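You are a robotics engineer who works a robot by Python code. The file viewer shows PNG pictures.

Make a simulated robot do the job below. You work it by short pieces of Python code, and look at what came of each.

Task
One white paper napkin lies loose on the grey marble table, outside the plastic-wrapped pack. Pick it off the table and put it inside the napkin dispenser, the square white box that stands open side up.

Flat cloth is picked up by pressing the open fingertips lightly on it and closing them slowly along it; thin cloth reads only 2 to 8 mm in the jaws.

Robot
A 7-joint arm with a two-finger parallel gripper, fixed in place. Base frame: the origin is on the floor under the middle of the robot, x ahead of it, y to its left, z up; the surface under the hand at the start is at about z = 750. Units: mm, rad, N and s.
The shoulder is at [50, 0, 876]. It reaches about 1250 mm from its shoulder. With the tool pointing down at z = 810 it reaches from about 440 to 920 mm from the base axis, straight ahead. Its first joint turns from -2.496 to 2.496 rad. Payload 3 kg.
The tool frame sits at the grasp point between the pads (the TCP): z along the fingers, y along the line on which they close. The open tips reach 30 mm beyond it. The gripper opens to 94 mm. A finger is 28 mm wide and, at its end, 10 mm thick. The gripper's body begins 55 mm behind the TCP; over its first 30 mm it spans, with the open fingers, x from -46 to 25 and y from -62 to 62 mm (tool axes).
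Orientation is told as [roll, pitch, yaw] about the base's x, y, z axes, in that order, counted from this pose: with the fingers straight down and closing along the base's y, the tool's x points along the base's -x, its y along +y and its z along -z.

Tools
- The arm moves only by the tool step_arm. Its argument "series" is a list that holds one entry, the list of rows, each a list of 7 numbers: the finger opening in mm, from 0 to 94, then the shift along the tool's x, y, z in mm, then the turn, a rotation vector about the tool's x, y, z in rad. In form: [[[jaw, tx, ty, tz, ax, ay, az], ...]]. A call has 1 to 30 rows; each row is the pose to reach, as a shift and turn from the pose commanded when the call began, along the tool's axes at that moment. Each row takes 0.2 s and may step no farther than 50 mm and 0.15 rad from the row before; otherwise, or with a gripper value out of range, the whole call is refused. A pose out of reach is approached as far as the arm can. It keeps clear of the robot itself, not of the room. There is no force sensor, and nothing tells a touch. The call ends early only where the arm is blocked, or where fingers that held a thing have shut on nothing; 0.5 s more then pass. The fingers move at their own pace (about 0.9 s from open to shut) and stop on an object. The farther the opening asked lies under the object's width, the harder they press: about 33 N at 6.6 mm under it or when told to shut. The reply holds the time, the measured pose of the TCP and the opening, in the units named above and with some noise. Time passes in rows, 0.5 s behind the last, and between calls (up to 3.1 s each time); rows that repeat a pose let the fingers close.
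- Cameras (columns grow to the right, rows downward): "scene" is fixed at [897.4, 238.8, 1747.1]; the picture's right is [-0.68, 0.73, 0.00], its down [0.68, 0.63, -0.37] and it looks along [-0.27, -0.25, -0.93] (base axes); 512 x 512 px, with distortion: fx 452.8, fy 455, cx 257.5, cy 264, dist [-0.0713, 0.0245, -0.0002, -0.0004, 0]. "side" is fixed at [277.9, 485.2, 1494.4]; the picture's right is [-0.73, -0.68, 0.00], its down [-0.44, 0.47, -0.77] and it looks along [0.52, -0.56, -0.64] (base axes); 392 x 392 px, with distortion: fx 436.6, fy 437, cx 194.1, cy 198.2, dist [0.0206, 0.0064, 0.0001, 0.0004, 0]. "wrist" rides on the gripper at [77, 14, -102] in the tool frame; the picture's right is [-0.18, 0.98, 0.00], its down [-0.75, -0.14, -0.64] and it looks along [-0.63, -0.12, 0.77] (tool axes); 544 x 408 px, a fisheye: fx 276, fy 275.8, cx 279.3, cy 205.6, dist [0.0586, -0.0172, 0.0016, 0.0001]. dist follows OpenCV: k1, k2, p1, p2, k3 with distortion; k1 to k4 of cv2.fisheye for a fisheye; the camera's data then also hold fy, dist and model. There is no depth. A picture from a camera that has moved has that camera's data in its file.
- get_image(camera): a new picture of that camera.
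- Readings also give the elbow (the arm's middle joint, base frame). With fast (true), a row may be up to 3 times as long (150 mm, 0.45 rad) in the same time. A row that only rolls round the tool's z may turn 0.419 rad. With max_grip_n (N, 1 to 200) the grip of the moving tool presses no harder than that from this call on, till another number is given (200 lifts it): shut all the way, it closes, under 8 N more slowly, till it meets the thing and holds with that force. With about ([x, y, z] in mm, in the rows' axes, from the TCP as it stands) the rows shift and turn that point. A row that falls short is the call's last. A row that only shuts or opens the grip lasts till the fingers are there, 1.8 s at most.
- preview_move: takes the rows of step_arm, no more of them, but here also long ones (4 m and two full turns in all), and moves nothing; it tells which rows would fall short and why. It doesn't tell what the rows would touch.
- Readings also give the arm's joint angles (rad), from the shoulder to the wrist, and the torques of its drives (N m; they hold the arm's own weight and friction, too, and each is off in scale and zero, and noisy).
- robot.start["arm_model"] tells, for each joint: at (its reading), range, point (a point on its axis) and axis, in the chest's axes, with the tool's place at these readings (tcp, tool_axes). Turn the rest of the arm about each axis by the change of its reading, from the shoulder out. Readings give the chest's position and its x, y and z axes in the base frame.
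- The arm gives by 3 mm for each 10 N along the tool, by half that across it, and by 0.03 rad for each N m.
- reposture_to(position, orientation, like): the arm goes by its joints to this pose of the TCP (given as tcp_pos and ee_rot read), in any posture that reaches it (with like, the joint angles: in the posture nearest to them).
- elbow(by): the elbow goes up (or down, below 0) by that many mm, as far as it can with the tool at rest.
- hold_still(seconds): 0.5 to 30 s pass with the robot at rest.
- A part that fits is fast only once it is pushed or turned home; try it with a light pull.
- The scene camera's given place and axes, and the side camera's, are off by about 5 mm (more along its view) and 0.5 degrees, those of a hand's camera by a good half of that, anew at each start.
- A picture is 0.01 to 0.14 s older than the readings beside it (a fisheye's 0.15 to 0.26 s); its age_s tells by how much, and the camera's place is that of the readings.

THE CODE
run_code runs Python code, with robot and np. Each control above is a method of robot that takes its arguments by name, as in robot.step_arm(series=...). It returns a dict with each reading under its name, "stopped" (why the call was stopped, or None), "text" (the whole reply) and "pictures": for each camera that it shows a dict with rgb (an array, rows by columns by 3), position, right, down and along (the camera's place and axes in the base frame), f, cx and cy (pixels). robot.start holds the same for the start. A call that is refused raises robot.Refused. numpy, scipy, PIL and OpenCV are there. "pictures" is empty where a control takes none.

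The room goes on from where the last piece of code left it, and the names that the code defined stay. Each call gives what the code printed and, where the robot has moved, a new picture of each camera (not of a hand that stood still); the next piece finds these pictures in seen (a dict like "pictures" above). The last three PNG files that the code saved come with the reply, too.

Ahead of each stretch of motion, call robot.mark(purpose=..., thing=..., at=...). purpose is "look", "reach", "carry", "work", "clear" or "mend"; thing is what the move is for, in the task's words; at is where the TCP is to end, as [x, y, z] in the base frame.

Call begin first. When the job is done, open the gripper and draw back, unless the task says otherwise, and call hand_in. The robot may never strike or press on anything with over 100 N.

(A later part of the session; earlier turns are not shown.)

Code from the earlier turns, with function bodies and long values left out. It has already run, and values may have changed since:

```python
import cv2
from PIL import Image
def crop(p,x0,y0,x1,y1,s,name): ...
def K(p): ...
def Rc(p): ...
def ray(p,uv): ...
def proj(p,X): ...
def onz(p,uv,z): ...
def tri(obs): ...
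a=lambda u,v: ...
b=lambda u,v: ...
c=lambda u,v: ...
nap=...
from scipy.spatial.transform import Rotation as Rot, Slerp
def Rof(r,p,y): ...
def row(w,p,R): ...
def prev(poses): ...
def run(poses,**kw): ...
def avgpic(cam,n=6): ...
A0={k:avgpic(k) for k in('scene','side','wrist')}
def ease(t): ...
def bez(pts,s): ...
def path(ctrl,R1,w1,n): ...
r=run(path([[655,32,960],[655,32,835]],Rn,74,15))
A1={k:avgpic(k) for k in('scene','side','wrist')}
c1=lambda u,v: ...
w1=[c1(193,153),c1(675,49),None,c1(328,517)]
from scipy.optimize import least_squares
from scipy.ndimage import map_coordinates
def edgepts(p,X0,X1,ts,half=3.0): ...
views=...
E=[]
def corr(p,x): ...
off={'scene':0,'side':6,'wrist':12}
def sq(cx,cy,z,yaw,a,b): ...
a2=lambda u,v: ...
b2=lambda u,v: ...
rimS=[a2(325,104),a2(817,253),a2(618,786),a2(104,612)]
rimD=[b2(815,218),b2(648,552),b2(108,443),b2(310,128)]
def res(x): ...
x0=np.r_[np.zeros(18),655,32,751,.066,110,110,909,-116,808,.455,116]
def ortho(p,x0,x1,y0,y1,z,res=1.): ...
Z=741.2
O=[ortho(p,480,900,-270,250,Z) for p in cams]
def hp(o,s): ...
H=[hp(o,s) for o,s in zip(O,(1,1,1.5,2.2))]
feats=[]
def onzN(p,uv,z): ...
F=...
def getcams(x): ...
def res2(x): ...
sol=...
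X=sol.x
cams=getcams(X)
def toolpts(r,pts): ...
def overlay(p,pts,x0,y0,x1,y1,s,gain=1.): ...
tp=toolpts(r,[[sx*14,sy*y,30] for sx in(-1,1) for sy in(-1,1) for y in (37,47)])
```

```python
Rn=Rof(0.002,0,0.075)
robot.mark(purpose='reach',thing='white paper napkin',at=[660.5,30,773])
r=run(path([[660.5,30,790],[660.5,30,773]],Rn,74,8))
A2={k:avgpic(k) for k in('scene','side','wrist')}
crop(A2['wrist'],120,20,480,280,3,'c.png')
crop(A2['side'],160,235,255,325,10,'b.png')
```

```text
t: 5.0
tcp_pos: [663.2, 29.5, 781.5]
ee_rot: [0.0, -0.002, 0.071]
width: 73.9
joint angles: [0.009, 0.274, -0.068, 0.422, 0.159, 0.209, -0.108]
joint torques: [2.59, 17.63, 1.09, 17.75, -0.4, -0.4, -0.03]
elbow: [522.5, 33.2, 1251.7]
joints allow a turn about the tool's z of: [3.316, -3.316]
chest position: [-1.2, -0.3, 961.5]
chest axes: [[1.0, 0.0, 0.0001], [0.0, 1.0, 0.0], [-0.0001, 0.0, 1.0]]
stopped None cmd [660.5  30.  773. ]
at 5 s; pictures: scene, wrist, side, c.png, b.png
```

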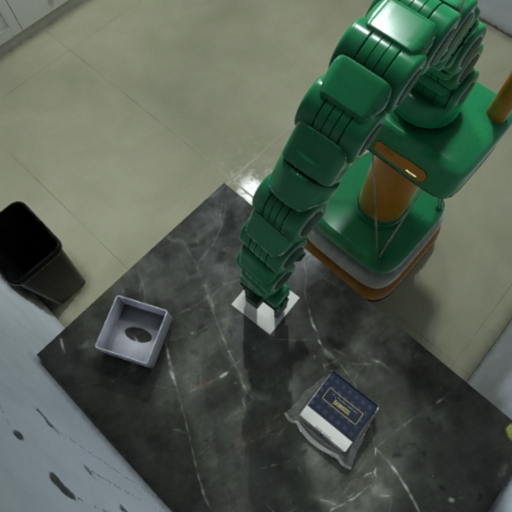

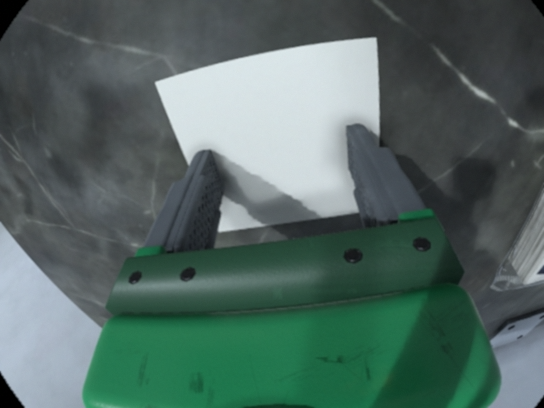

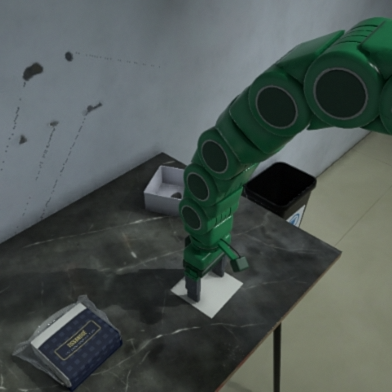

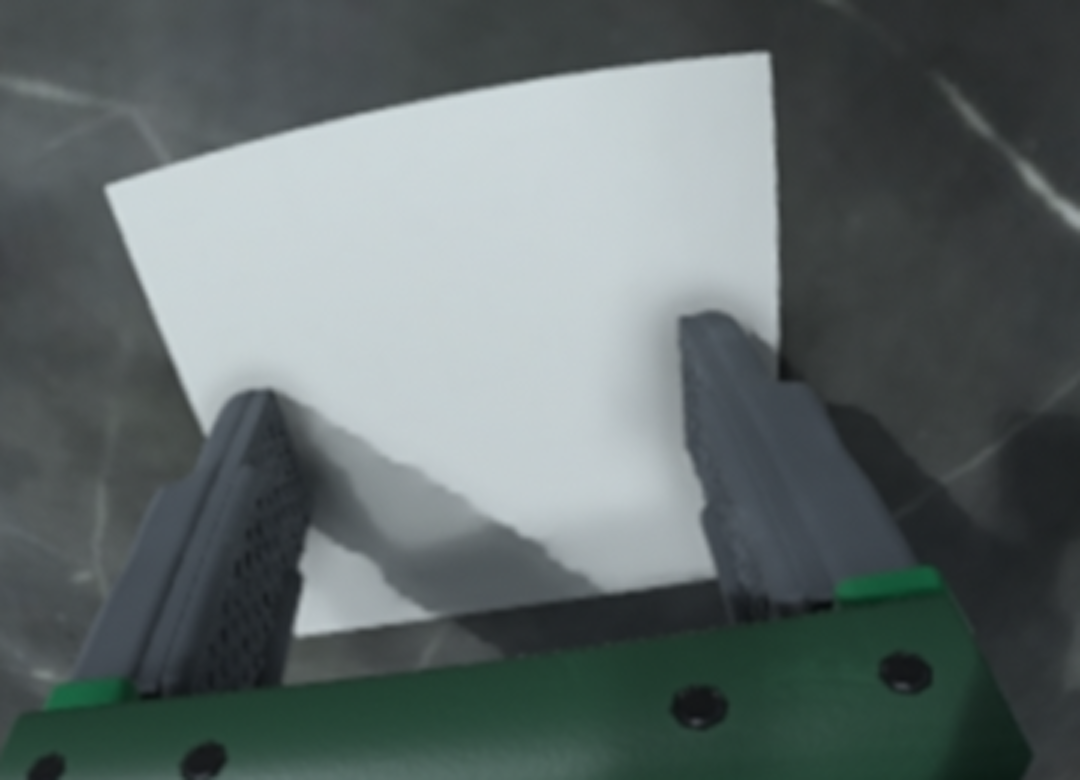

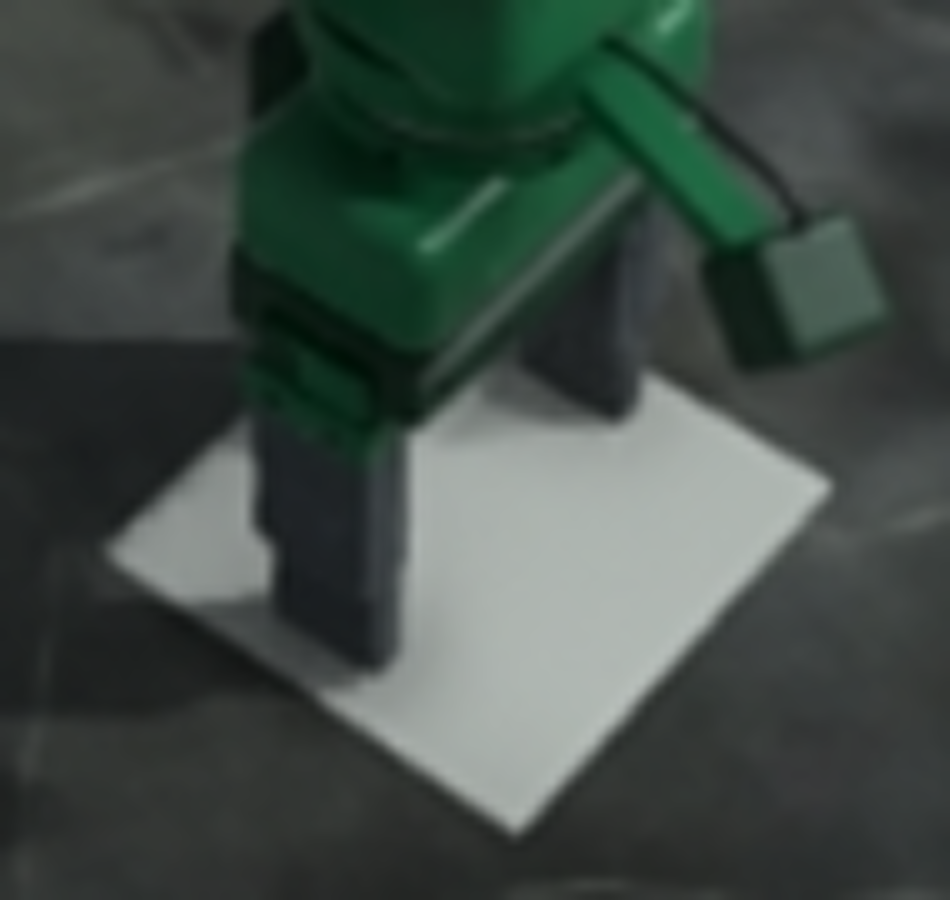

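```python
r2=r
robot.mark(purpose='reach',thing='white paper napkin',at=[660.5,30,779])
ws=[74,70,65,60,55,50,45,40,35,30,25,20,15,10,5,0]
r=run([(w,[660.5,30,779],Rn) for w in ws])
A3={k:avgpic(k) for k in('scene','side','wrist')}
crop(A3['wrist'],120,20,480,280,3,'c.png')
crop(A3['side'],160,235,255,325,10,'b.png')
```

```text
t: 9.9
tcp_pos: [663.4, 29.7, 781.9]
ee_rot: [0.0, 0.001, 0.073]
width: 5.4
joint angles: [0.009, 0.274, -0.068, 0.422, 0.157, 0.211, -0.11]
joint torques: [0.61, -12.48, 1.62, 1.49, 0.02, 0.02, 0.0]
elbow: [522.5, 33.2, 1251.7]
joints allow a turn about the tool's z of: [3.316, -3.316]
chest position: [-1.1, -0.3, 961.5]
chest axes: [[1.0, 0.0, 0.0], [0.0, 1.0, 0.0], [0.0, 0.0, 1.0]]
stopped None cmd [660.5  30.  779. ]
at 15 s; pictures: scene, wrist, side, c.png, b.png
```

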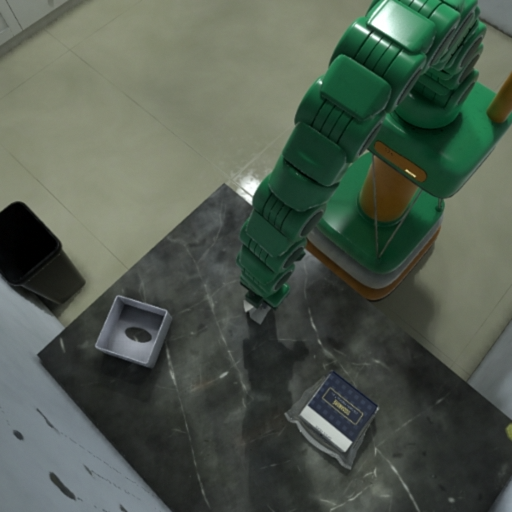

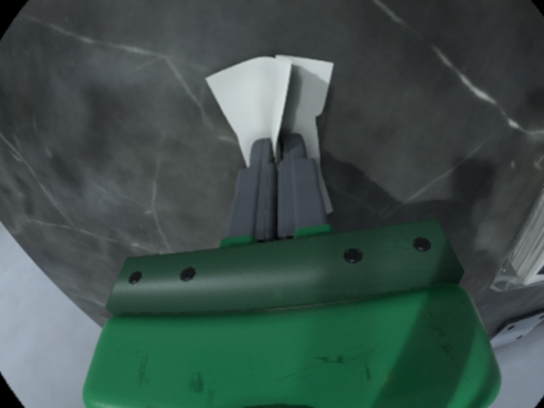

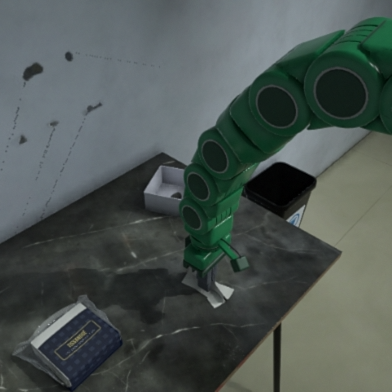

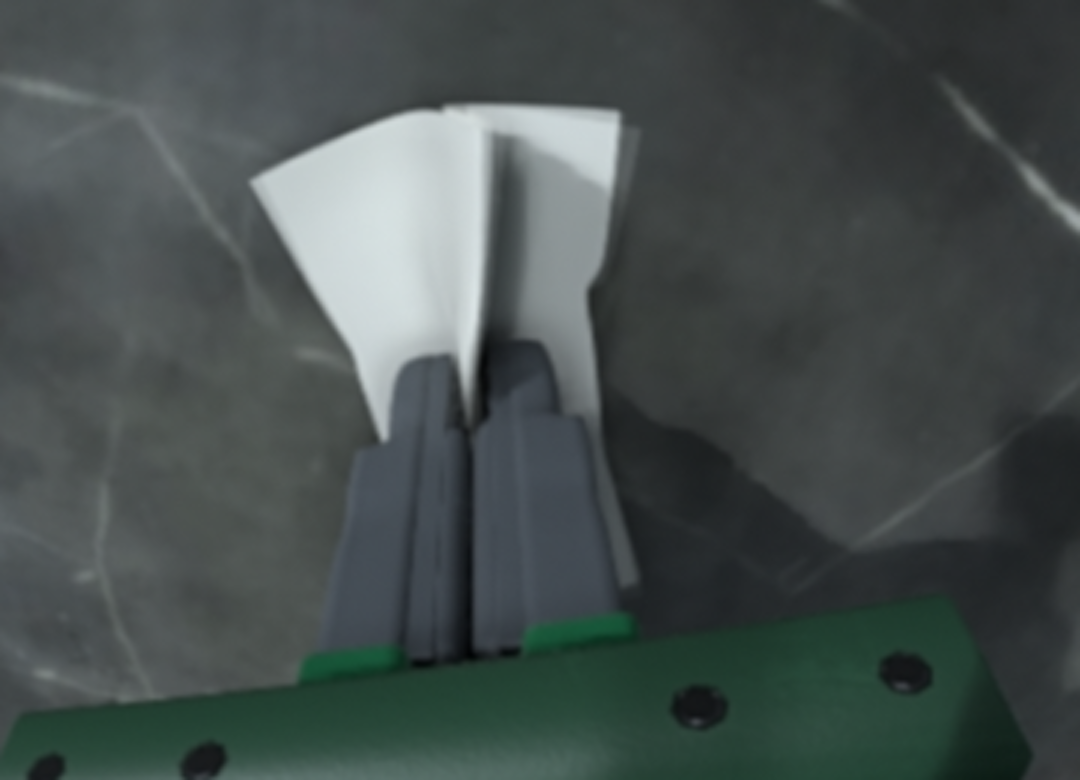

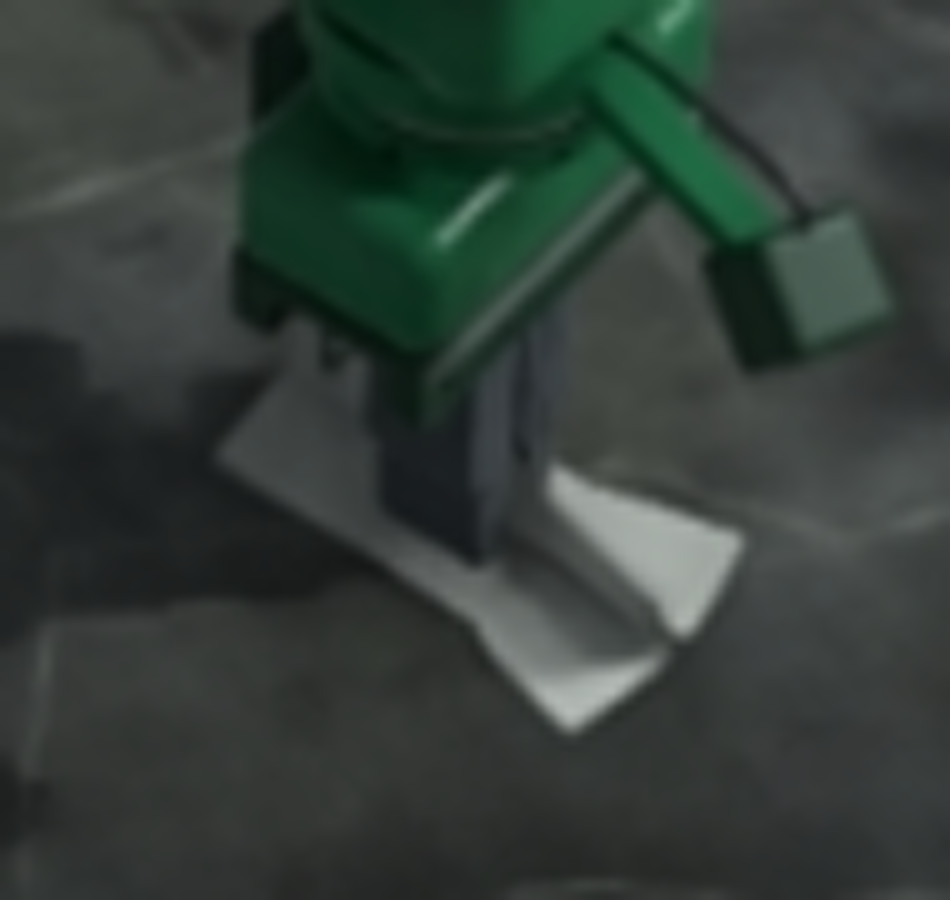

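```python
r3=r
robot.mark(purpose='carry',thing='white paper napkin',at=[912,-120,800])
r=run(path([[660.5,30,860],[690,12,895],[750,-24,900]],Rn,0,11))
A4={k:avgpic(k) for k in('scene','side','wrist')};r4=r
crop(A4['wrist'],120,20,480,280,3,'c.png')
u,v=proj(A4['side'],[750,-24,865])[0].astype(int);crop(A4['side'],u-45,v-45,u+45,v+45,10,'b.png')
u,v=proj(A4['scene'],[750,-24,865])[0].astype(int);crop(A4['scene'],u-45,v-45,u+45,v+45,10,'a.png')
```

```text
t: 18.1
tcp_pos: [751.2, -22.6, 900.4]
ee_rot: [0.002, 0.001, 0.073]
width: 5.9
joint angles: [0.101, 0.279, -0.059, 0.304, 0.091, 0.363, -0.129]
joint torques: [0.8, -23.87, 1.15, -3.41, -0.05, 0.01, 0.08]
elbow: [530.8, -12.3, 1302.1]
joints allow a turn about the tool's z of: [3.142, -2.967]
chest position: [-1.0, -0.3, 961.5]
chest axes: [[1.0, 0.0, -0.0001], [0.0, 1.0, 0.0], [0.0001, 0.0, 1.0]]
stopped None cmd [750. -24. 900.]
at 23 s; pictures: scene, wrist, side, c.png, b.png, a.png
```

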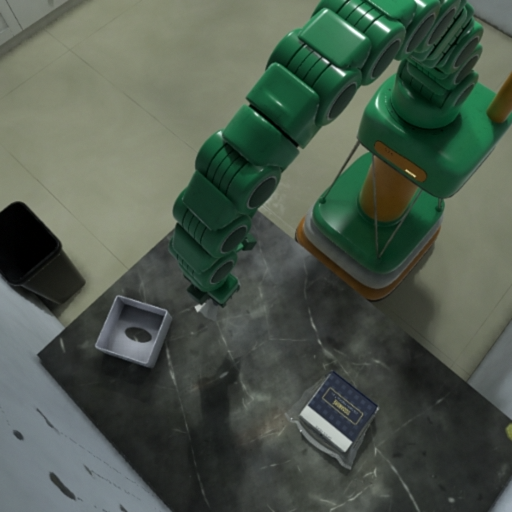

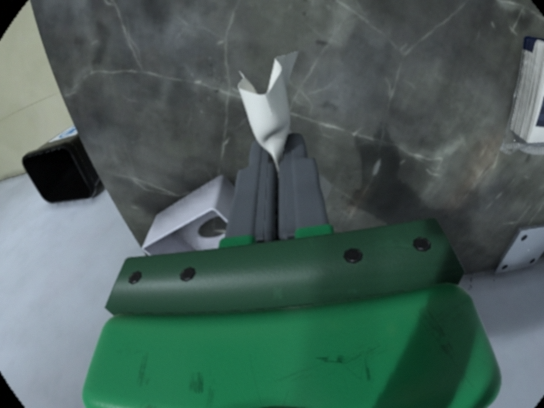

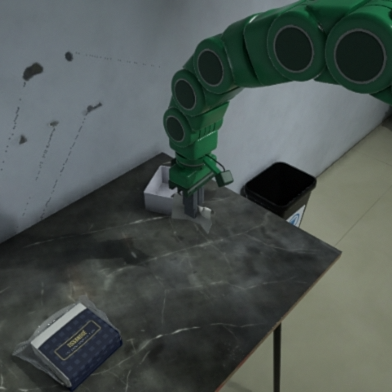

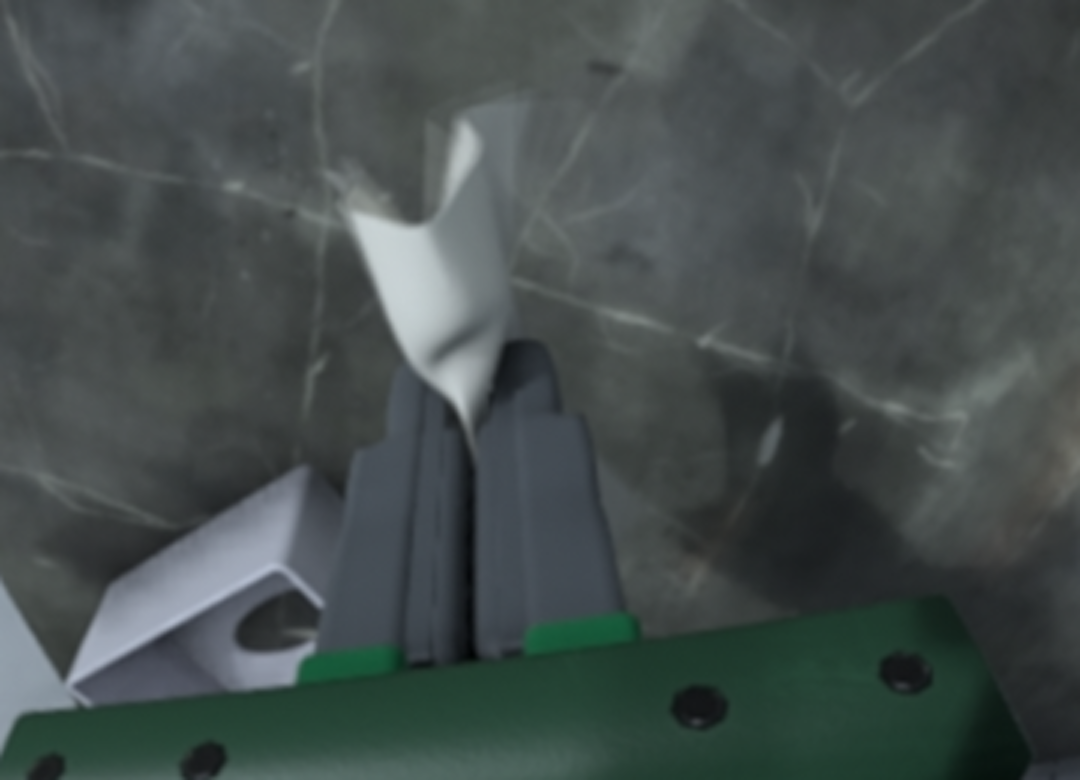

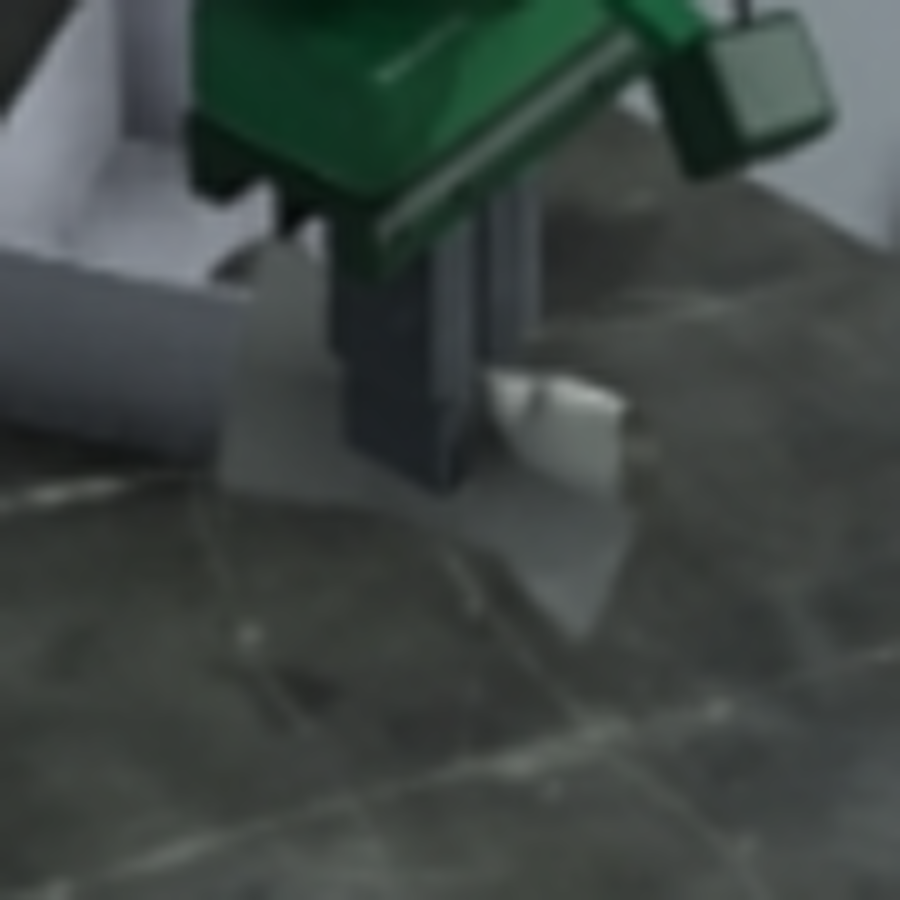

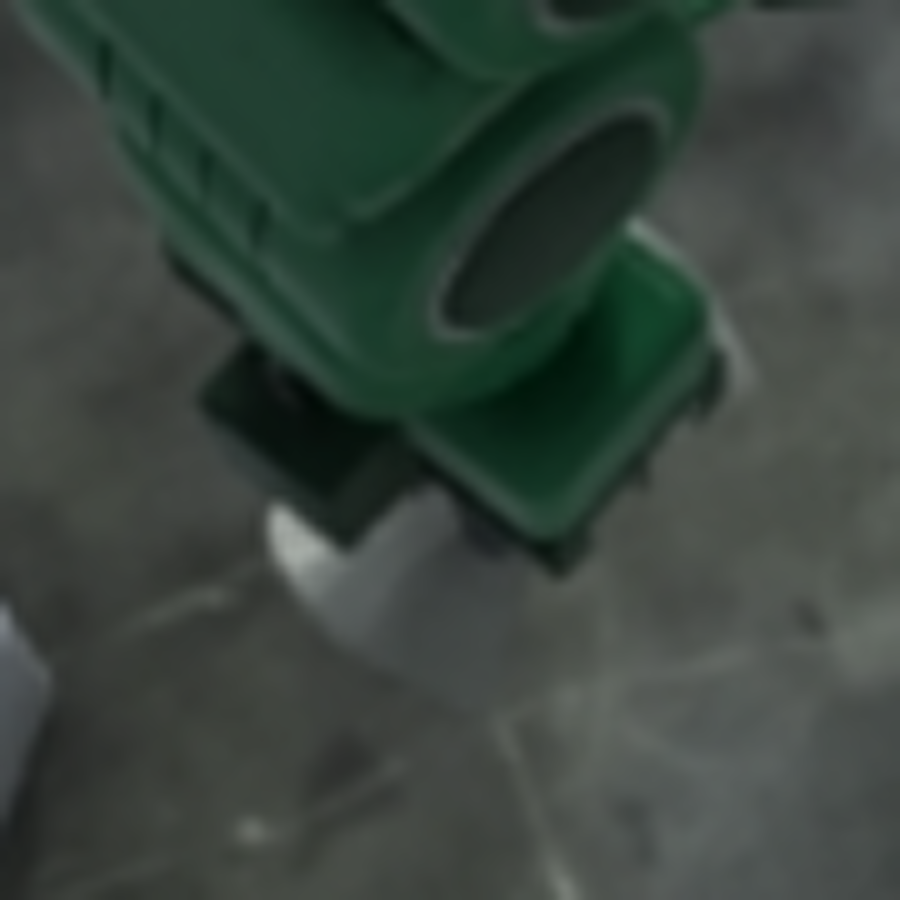

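```python
B4=seen
def res3(x):
    o=list(res2(x[:35])*.7)
    o.append((x[20]-751)/.5)
    C=sq(*x[18:24]);B=sq(x[24],x[25],x[26],x[27],x[28],x[28])
    w2=corr(A2['wrist'],x[12:18]);w4=corr(A4['wrist'],x[12:18]);sd=corr(A2['side'],x[6:12])
    o+=list((proj(w2,C[[0,1]])-[c1(103,186),c1(771,51)]).ravel()/1)
    Bb=B.copy();Bb[:,2]=750
    o+=list((proj(w4,[B[1],B[0],Bb[1]])-[c1(281,566),c1(68,686),c1(303,464)]).ravel()/1)
    tp=toolpts(r2,[[14,37,30],[14,-37,30]])
    o+=list((proj(w2,tp)-[c1(679,317),c1(274,388)]).ravel()/1)
    return np.array(o)
sol=least_squares(res3,X,x_scale=np.r_[[1,1,1,.002,.002,.002]*3,1,1,1,.01,1,1,1,1,1,.01,1,1,1,1,.002,.002,.002]);X3=sol.x
print(X3[:18].reshape(3,6),X3[18:24],X3[24:29],X3[29:],sol.cost,sol.fun[-15:],sep='\n')
for p in (A4['wrist'],corr(A4['wrist'],X3[12:18])):
    print(onz(p,c1(281,566),808),onz(p,c1(68,686),808),onz(p,c1(303,464),750))
print(sq(X3[24],X3[25],X3[26],X3[27],X3[28],X3[28]))
Cc=lambda d,k:corr(d[k],X3[off[k]:off[k]+6])
tp=toolpts(r4,[[x,y,z] for x in(-55,55) for y in (0,) for z in (10,30,50)]+[[14,13,30],[-14,13,30]])
Image.fromarray(overlay(Cc(B4,'wrist'),tp,200,20,360,200,5)).save('c.png')
u,v=proj(A4['side'],[750,-24,865])[0].astype(int);print(u,v);Image.fromarray(overlay(Cc(B4,'side'),tp,u-45,v-45,u+45,v+45,10,1.6)).save('b.png')
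u,v=proj(A4['scene'],[750,-24,865])[0].astype(int);print(u,v);Image.fromarray(overlay(Cc(B4,'scene'),tp,u-45,v-45,u+45,v+45,10,1.6)).save('a.png')
```

```text
[[ 1.049 -4.605  7.175 -0.002 -0.009  0.002]
 [ 2.831  1.903  1.432  0.001  0.004 -0.001]
 [-1.417  3.303 -5.67  -0.003 -0.003  0.002]]
[658.912  30.043 750.109   0.074 110.341 113.614]
[ 911.546 -125.254  809.517    0.455  116.355]
[-0.387 -1.817  1.719 -0.002  0.001  0.003]
69.5406736487166
[-1.781  1.36  -0.472 -0.749 -0.082 -0.817 -0.721  0.007 -0.789  1.731
 -0.93  -2.425  0.357  2.206 -1.163]
[831.098 -93.683 808.   ] [ 881.218 -196.095  808.   ] [831.01  -96.417 750.   ]
[835.94 -98.65 808.  ] [ 887.899 -205.232  808.   ] [ 834.685 -100.868  750.   ]
[[ 884.88  -203.088  809.517]
 [ 833.712  -98.589  809.517]
 [ 938.212  -47.42   809.517]
 [ 989.38  -151.92   809.517]]
195 214
212 295
at 23 s; pictures: c.png, b.png, a.png
```

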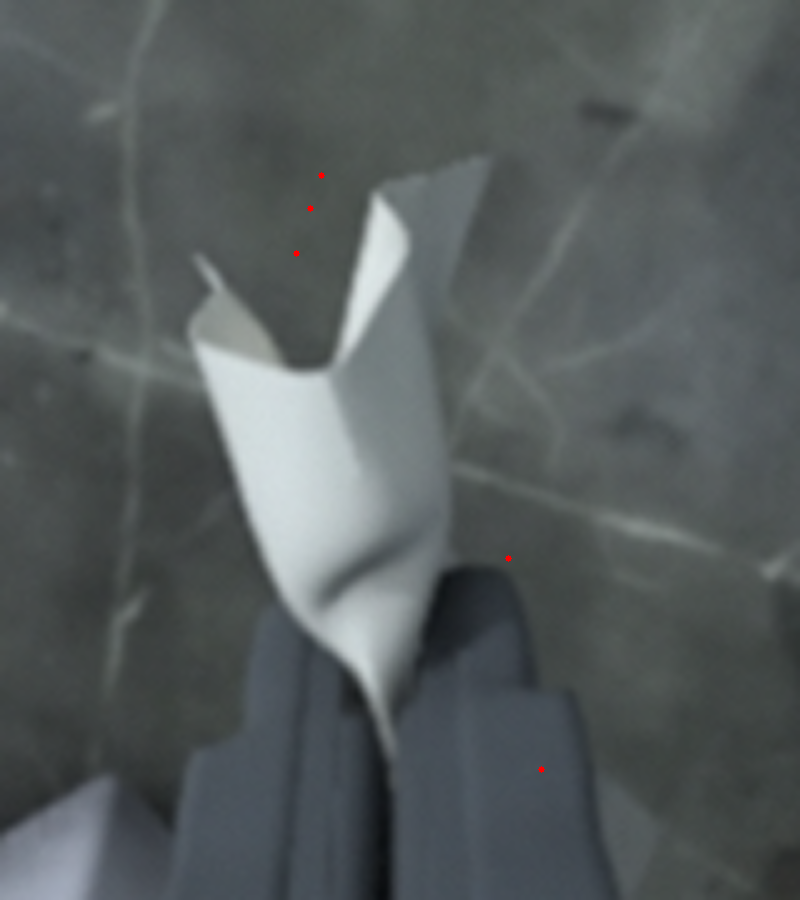

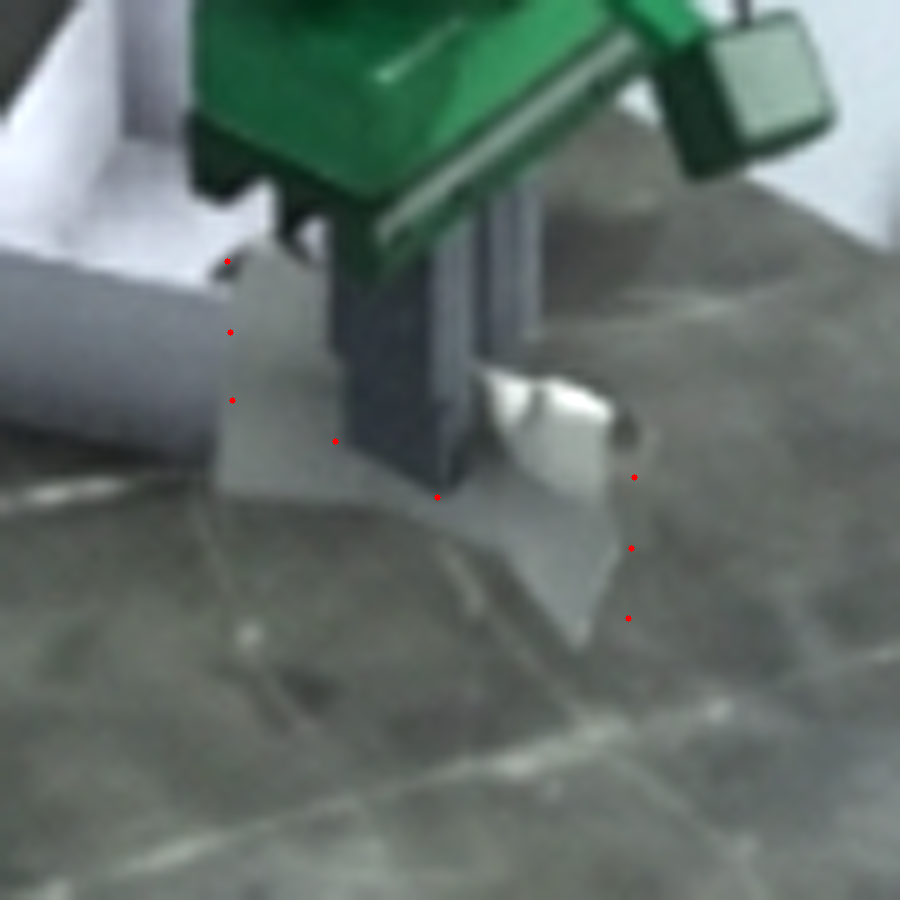

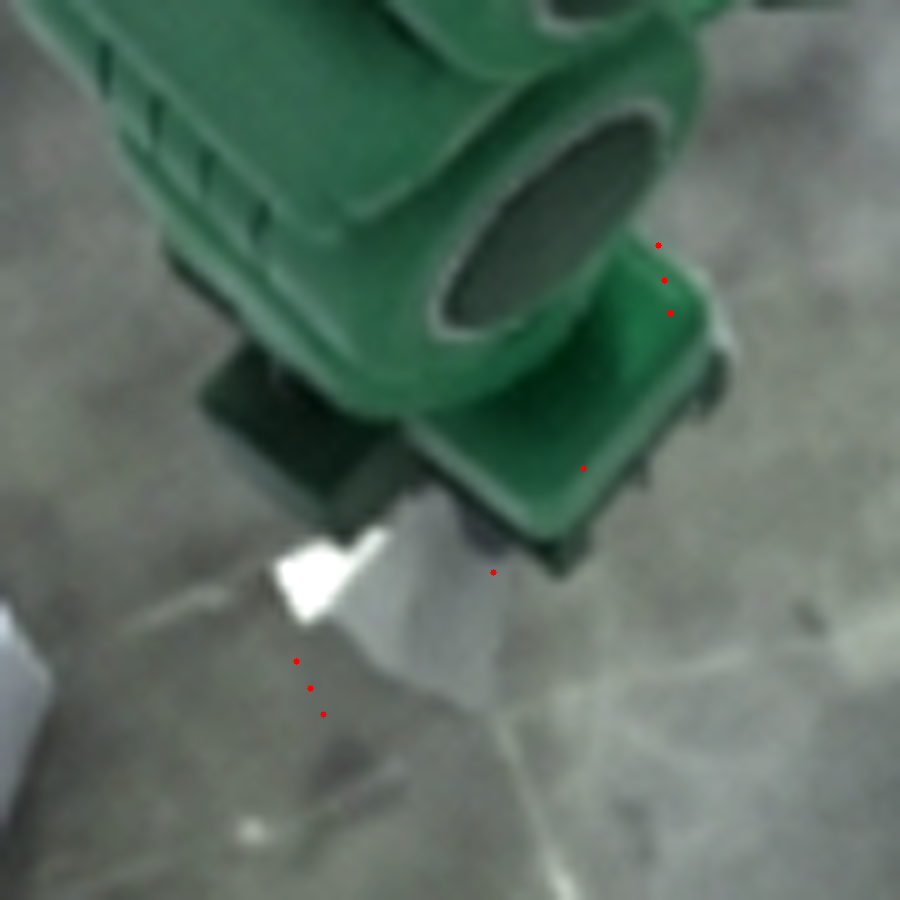

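```python
fw=lambda u,v:(200+u/5-.5,20+v/5-.5);fd=lambda u,v:(150+u/10-.5,169+v/10-.5);fs=lambda u,v:(167+u/10-.5,250+v/10-.5)
def intool(r,Xb): return Rof(*r['ee_rot']).T@(Xb-np.array(r['tcp_pos']))
W,D,Sc=Cc(B4,'wrist'),Cc(B4,'side'),Cc(B4,'scene')
for ob in ([(W,fw(492,155)),(D,fd(583,650))],[(D,fd(215,493)),(Sc,fs(490,712))],[(W,fw(190,335)),(D,fd(615,415))],[(D,fd(268,240)),(Sc,fs(275,570))],[(W,fw(375,192)),(D,fd(620,530))]):
    Xb,e=tri(ob);print(intool(r4,Xb),e)
for pit in (0,-.04,-.08):
    Rb=Rof(0,pit,0.455)
    prev([(0,[830,-75,900],Rof(0,pit/2,.26)),(0,[908,-124,885],Rb),(0,[908,-124,850],Rb),(0,[908,-124,795],Rb),(60,[908,-124,880],Rb)])
```

```text
[55.537 17.997 44.932] [0.946507813393146, 0.9465078133928648]
[-34.478  27.929  45.619] [0.9507659126076534, 0.9507659126077558]
[48.631 -7.322  2.543] [3.497288254798097, 3.497288254797958]
[-46.856  -9.938   3.82 ] [4.179922899497419, 4.179922899497185]
[57.265  7.062 18.367] [0.17634537749529833, 0.17634537749498874]
every row is in reach
every row is in reach
every row is in reach
at 27 s; pictures: scene, wrist, side
```

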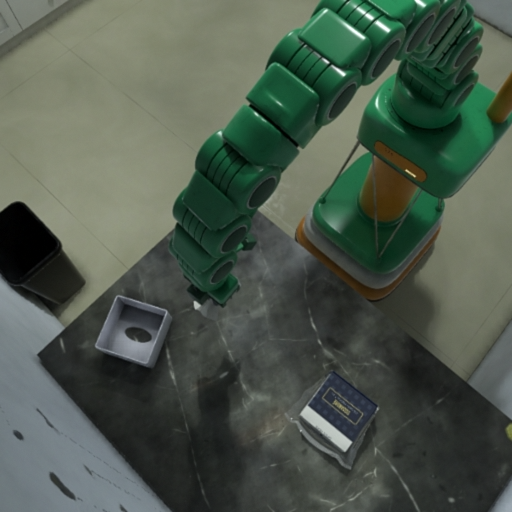

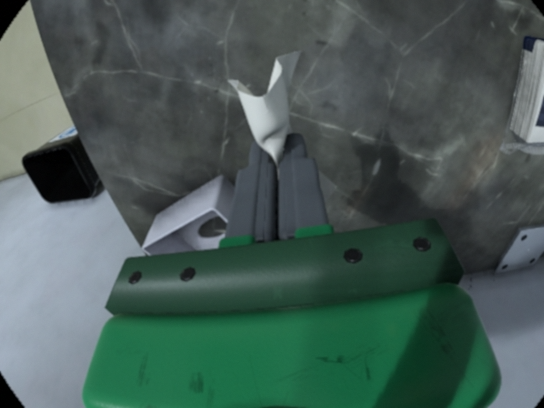

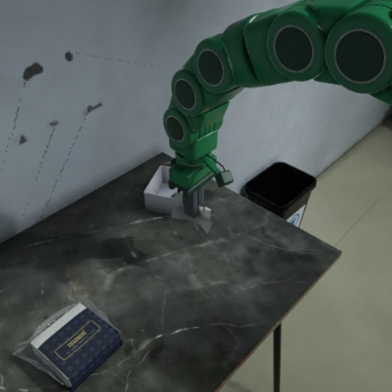

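```python
Rb=Rof(0,-.035,0.455)
robot.mark(purpose='carry',thing='white paper napkin',at=[912,-123.5,797])
r=run(path([[840,-80,902],[905,-119,895],[912,-123.5,870]],Rb,0,12));r5=r
```

```text
t: 30.5
tcp_pos: [912.9, -124.0, 872.7]
ee_rot: [0.003, -0.039, 0.453]
width: 6.0
joint angles: [0.209, 0.496, -0.038, -0.03, 0.031, 0.581, -0.581]
joint torques: [0.26, -27.12, 0.58, -6.54, 0.01, 0.35, 0.07]
elbow: [636.5, -95.5, 1133.2]
joints allow a turn about the tool's z of: [3.665, -2.443]
chest position: [-1.0, -0.3, 961.5]
chest axes: [[1.0, 0.0, -0.0001], [0.0, 1.0, 0.0], [0.0001, 0.0, 1.0]]
stopped None cmd [ 912.  -123.5  870. ]
at 31 s; pictures: scene, wrist, side
```

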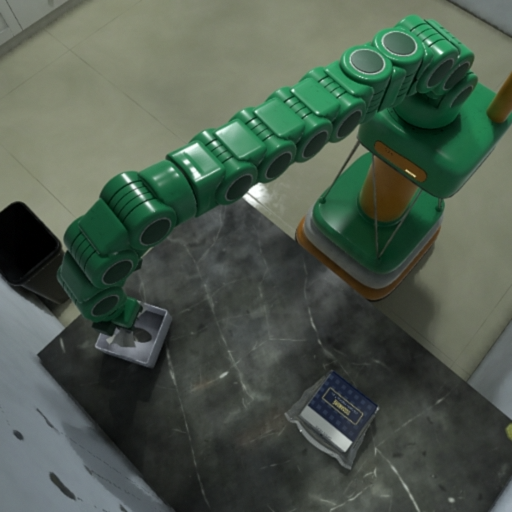

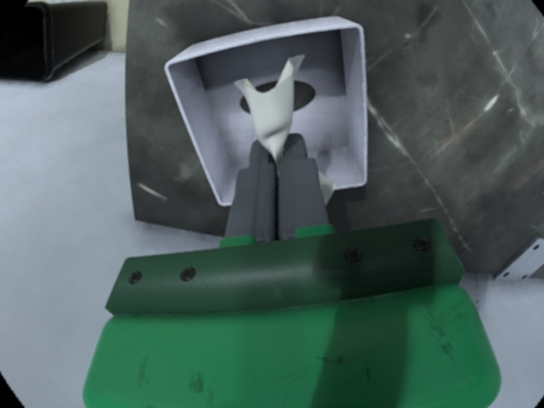

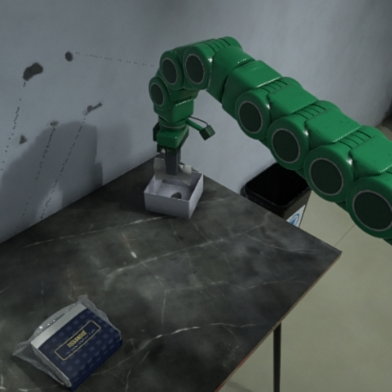

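```python
B5=seen
W,D,Sc=Cc(B5,'wrist'),Cc(B5,'side'),Cc(B5,'scene')
Bx=sq(X3[24],X3[25],X3[26],X3[27],X3[28],X3[28])
tp=np.vstack([toolpts(r5,[[14,13,30],[-14,13,30]]),Bx])
Image.fromarray(overlay(W,tp,150,0,390,230,4)).save('c.png')
Image.fromarray(overlay(D,tp,130,135,220,225,10,1.5)).save('b.png')
Image.fromarray(overlay(Sc,tp,85,285,175,375,10,1.5)).save('a.png')
for p in(W,B5['wrist']):
    Q=np.array([onz(p,u,809) for u in[(166,65),(361,24),(366,184),(220,206)]]);print(Q,Q.mean(0))
```

```text
[[ 884.34  -202.785  809.   ]
 [ 831.786  -97.113  809.   ]
 [ 938.582  -44.84   809.   ]
 [ 991.568 -152.63   809.   ]] [ 911.569 -124.342  809.   ]
[[ 882.834 -198.641  809.   ]
 [ 832.029  -97.203  809.   ]
 [ 934.405  -46.805  809.   ]
 [ 985.417 -150.127  809.   ]] [ 908.671 -123.194  809.   ]
at 31 s; pictures: c.png, b.png, a.png
```

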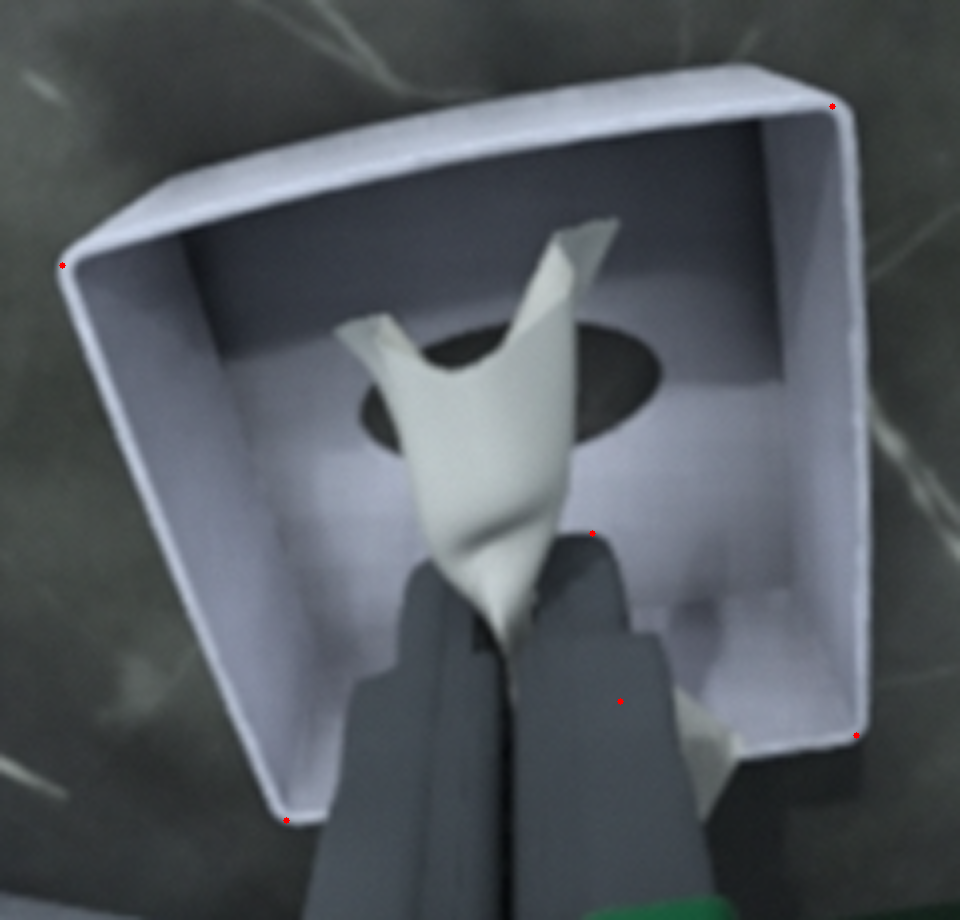

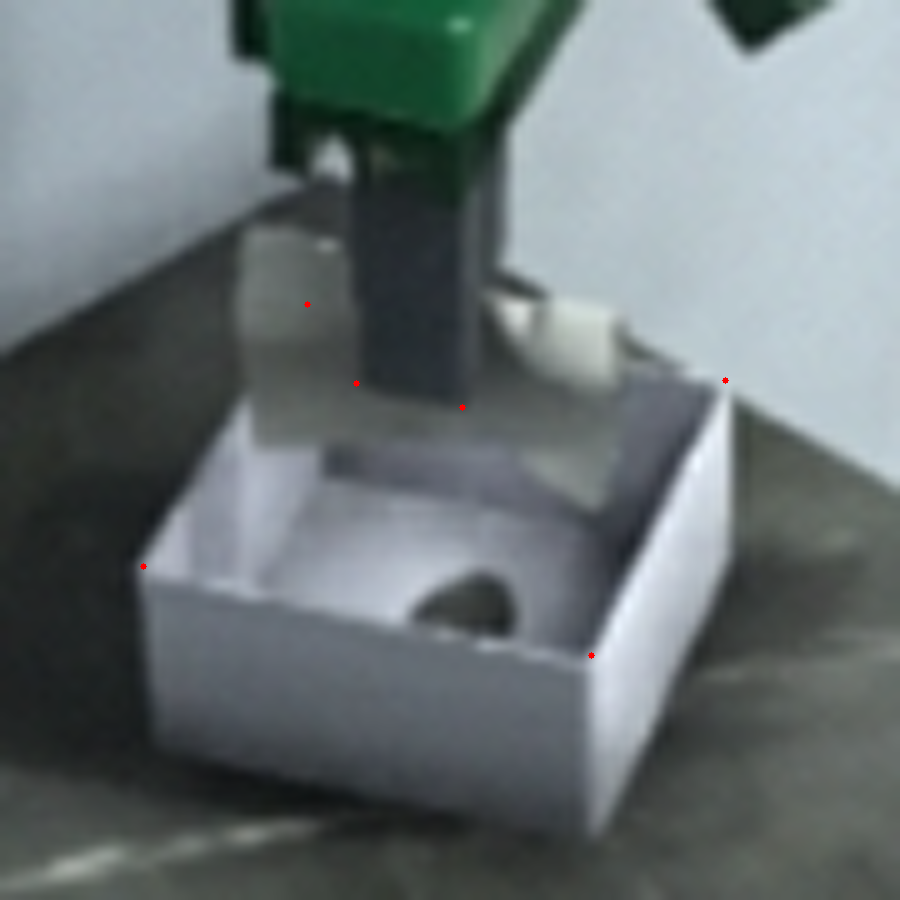

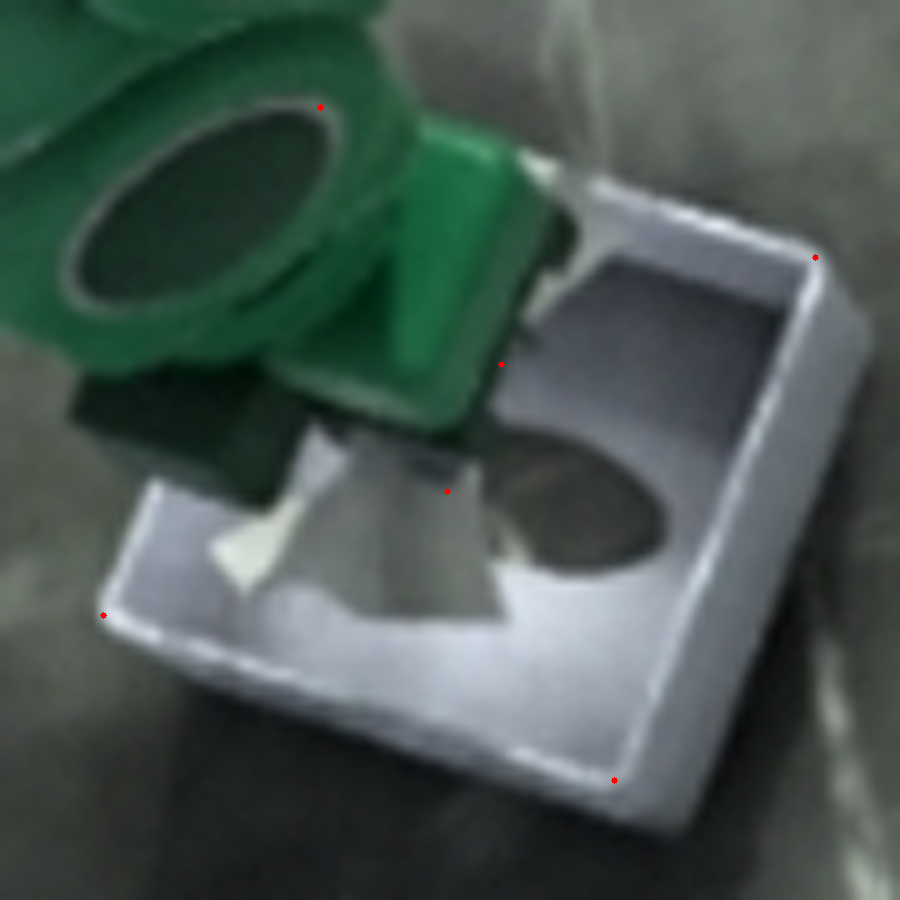

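```python
fw=lambda u,v:(150+u/4-.5,v/4-.5);fd=lambda u,v:(130+u/10-.5,135+v/10-.5);fs=lambda u,v:(85+u/10-.5,285+v/10-.5)
Rz=Rot.from_euler('z',.455).as_matrix();bc=np.array([911.5,-124.8,0])
inbox=lambda Xb:Rz.T@(Xb-bc)
for ob in ([(W,fw(620,217)),(D,fd(600,510))],[(D,fd(258,445)),(Sc,fs(512,622)),(W,fw(747,742))],[(W,fw(555,232)),(D,fd(625,405))],[(W,fw(385,316)),(D,fd(618,320))],[(D,fd(245,230)),(Sc,fs(245,592))]):
    Xb,e=tri(ob);print(inbox(Xb),e)
print(inbox(toolpts(r5,[[0,0,30]])[0]))
```

```text
[-49.753  23.822 826.848] [0.1855532212862252, 0.18555322128613919]
[ 36.133  32.717 833.705] [0.2870012340970163, 0.32128289151895784, 0.2377038232465118]
[-54.203  15.181 853.583] [0.5030730476694877, 0.5030730476694363]
[-49.016  -3.095 864.422] [2.744257803760681, 2.7442578037602625]
[ 51.61   -7.938 868.776] [1.2090046215069334, 1.2090046215069448]
[  2.779   0.191 842.723]
at 31 s; pictures: none, as the robot has not moved
```

```python
robot.mark(purpose='carry',thing='white paper napkin',at=[913,-124.5,793])
r=run(path([[913,-124.5,850],[913,-124.5,820],[913,-124.5,793]],Rb,0,9));r6=r
G={k:robot.get_image(camera=k)['pictures'][k] for k in('wrist','side','scene')}
crop(G['wrist'],90,0,460,300,3,'c.png');crop(G['side'],130,135,220,225,10,'b.png');crop(G['scene'],85,285,175,375,10,'a.png')
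```

```text
t: 33.1
tcp_pos: [912.3, -123.6, 792.4]
ee_rot: [0.001, -0.039, 0.453]
width: 6.0
joint angles: [0.213, 0.511, -0.042, 0.0, 0.026, 0.524, -0.585]
joint torques: [-0.03, -27.38, 0.71, -4.85, 0.18, 0.02, 0.09]
elbow: [642.7, -95.4, 1090.3]
joints allow a turn about the tool's z of: [3.665, -2.443]
chest position: [-1.0, -0.3, 961.5]
chest axes: [[1.0, 0.0, -0.0001], [0.0, 1.0, 0.0], [0.0001, 0.0, 1.0]]
stopped None cmd [ 913.  -124.5  793. ]
at 34 s; pictures: scene, wrist, side, c.png, b.png, a.png
```

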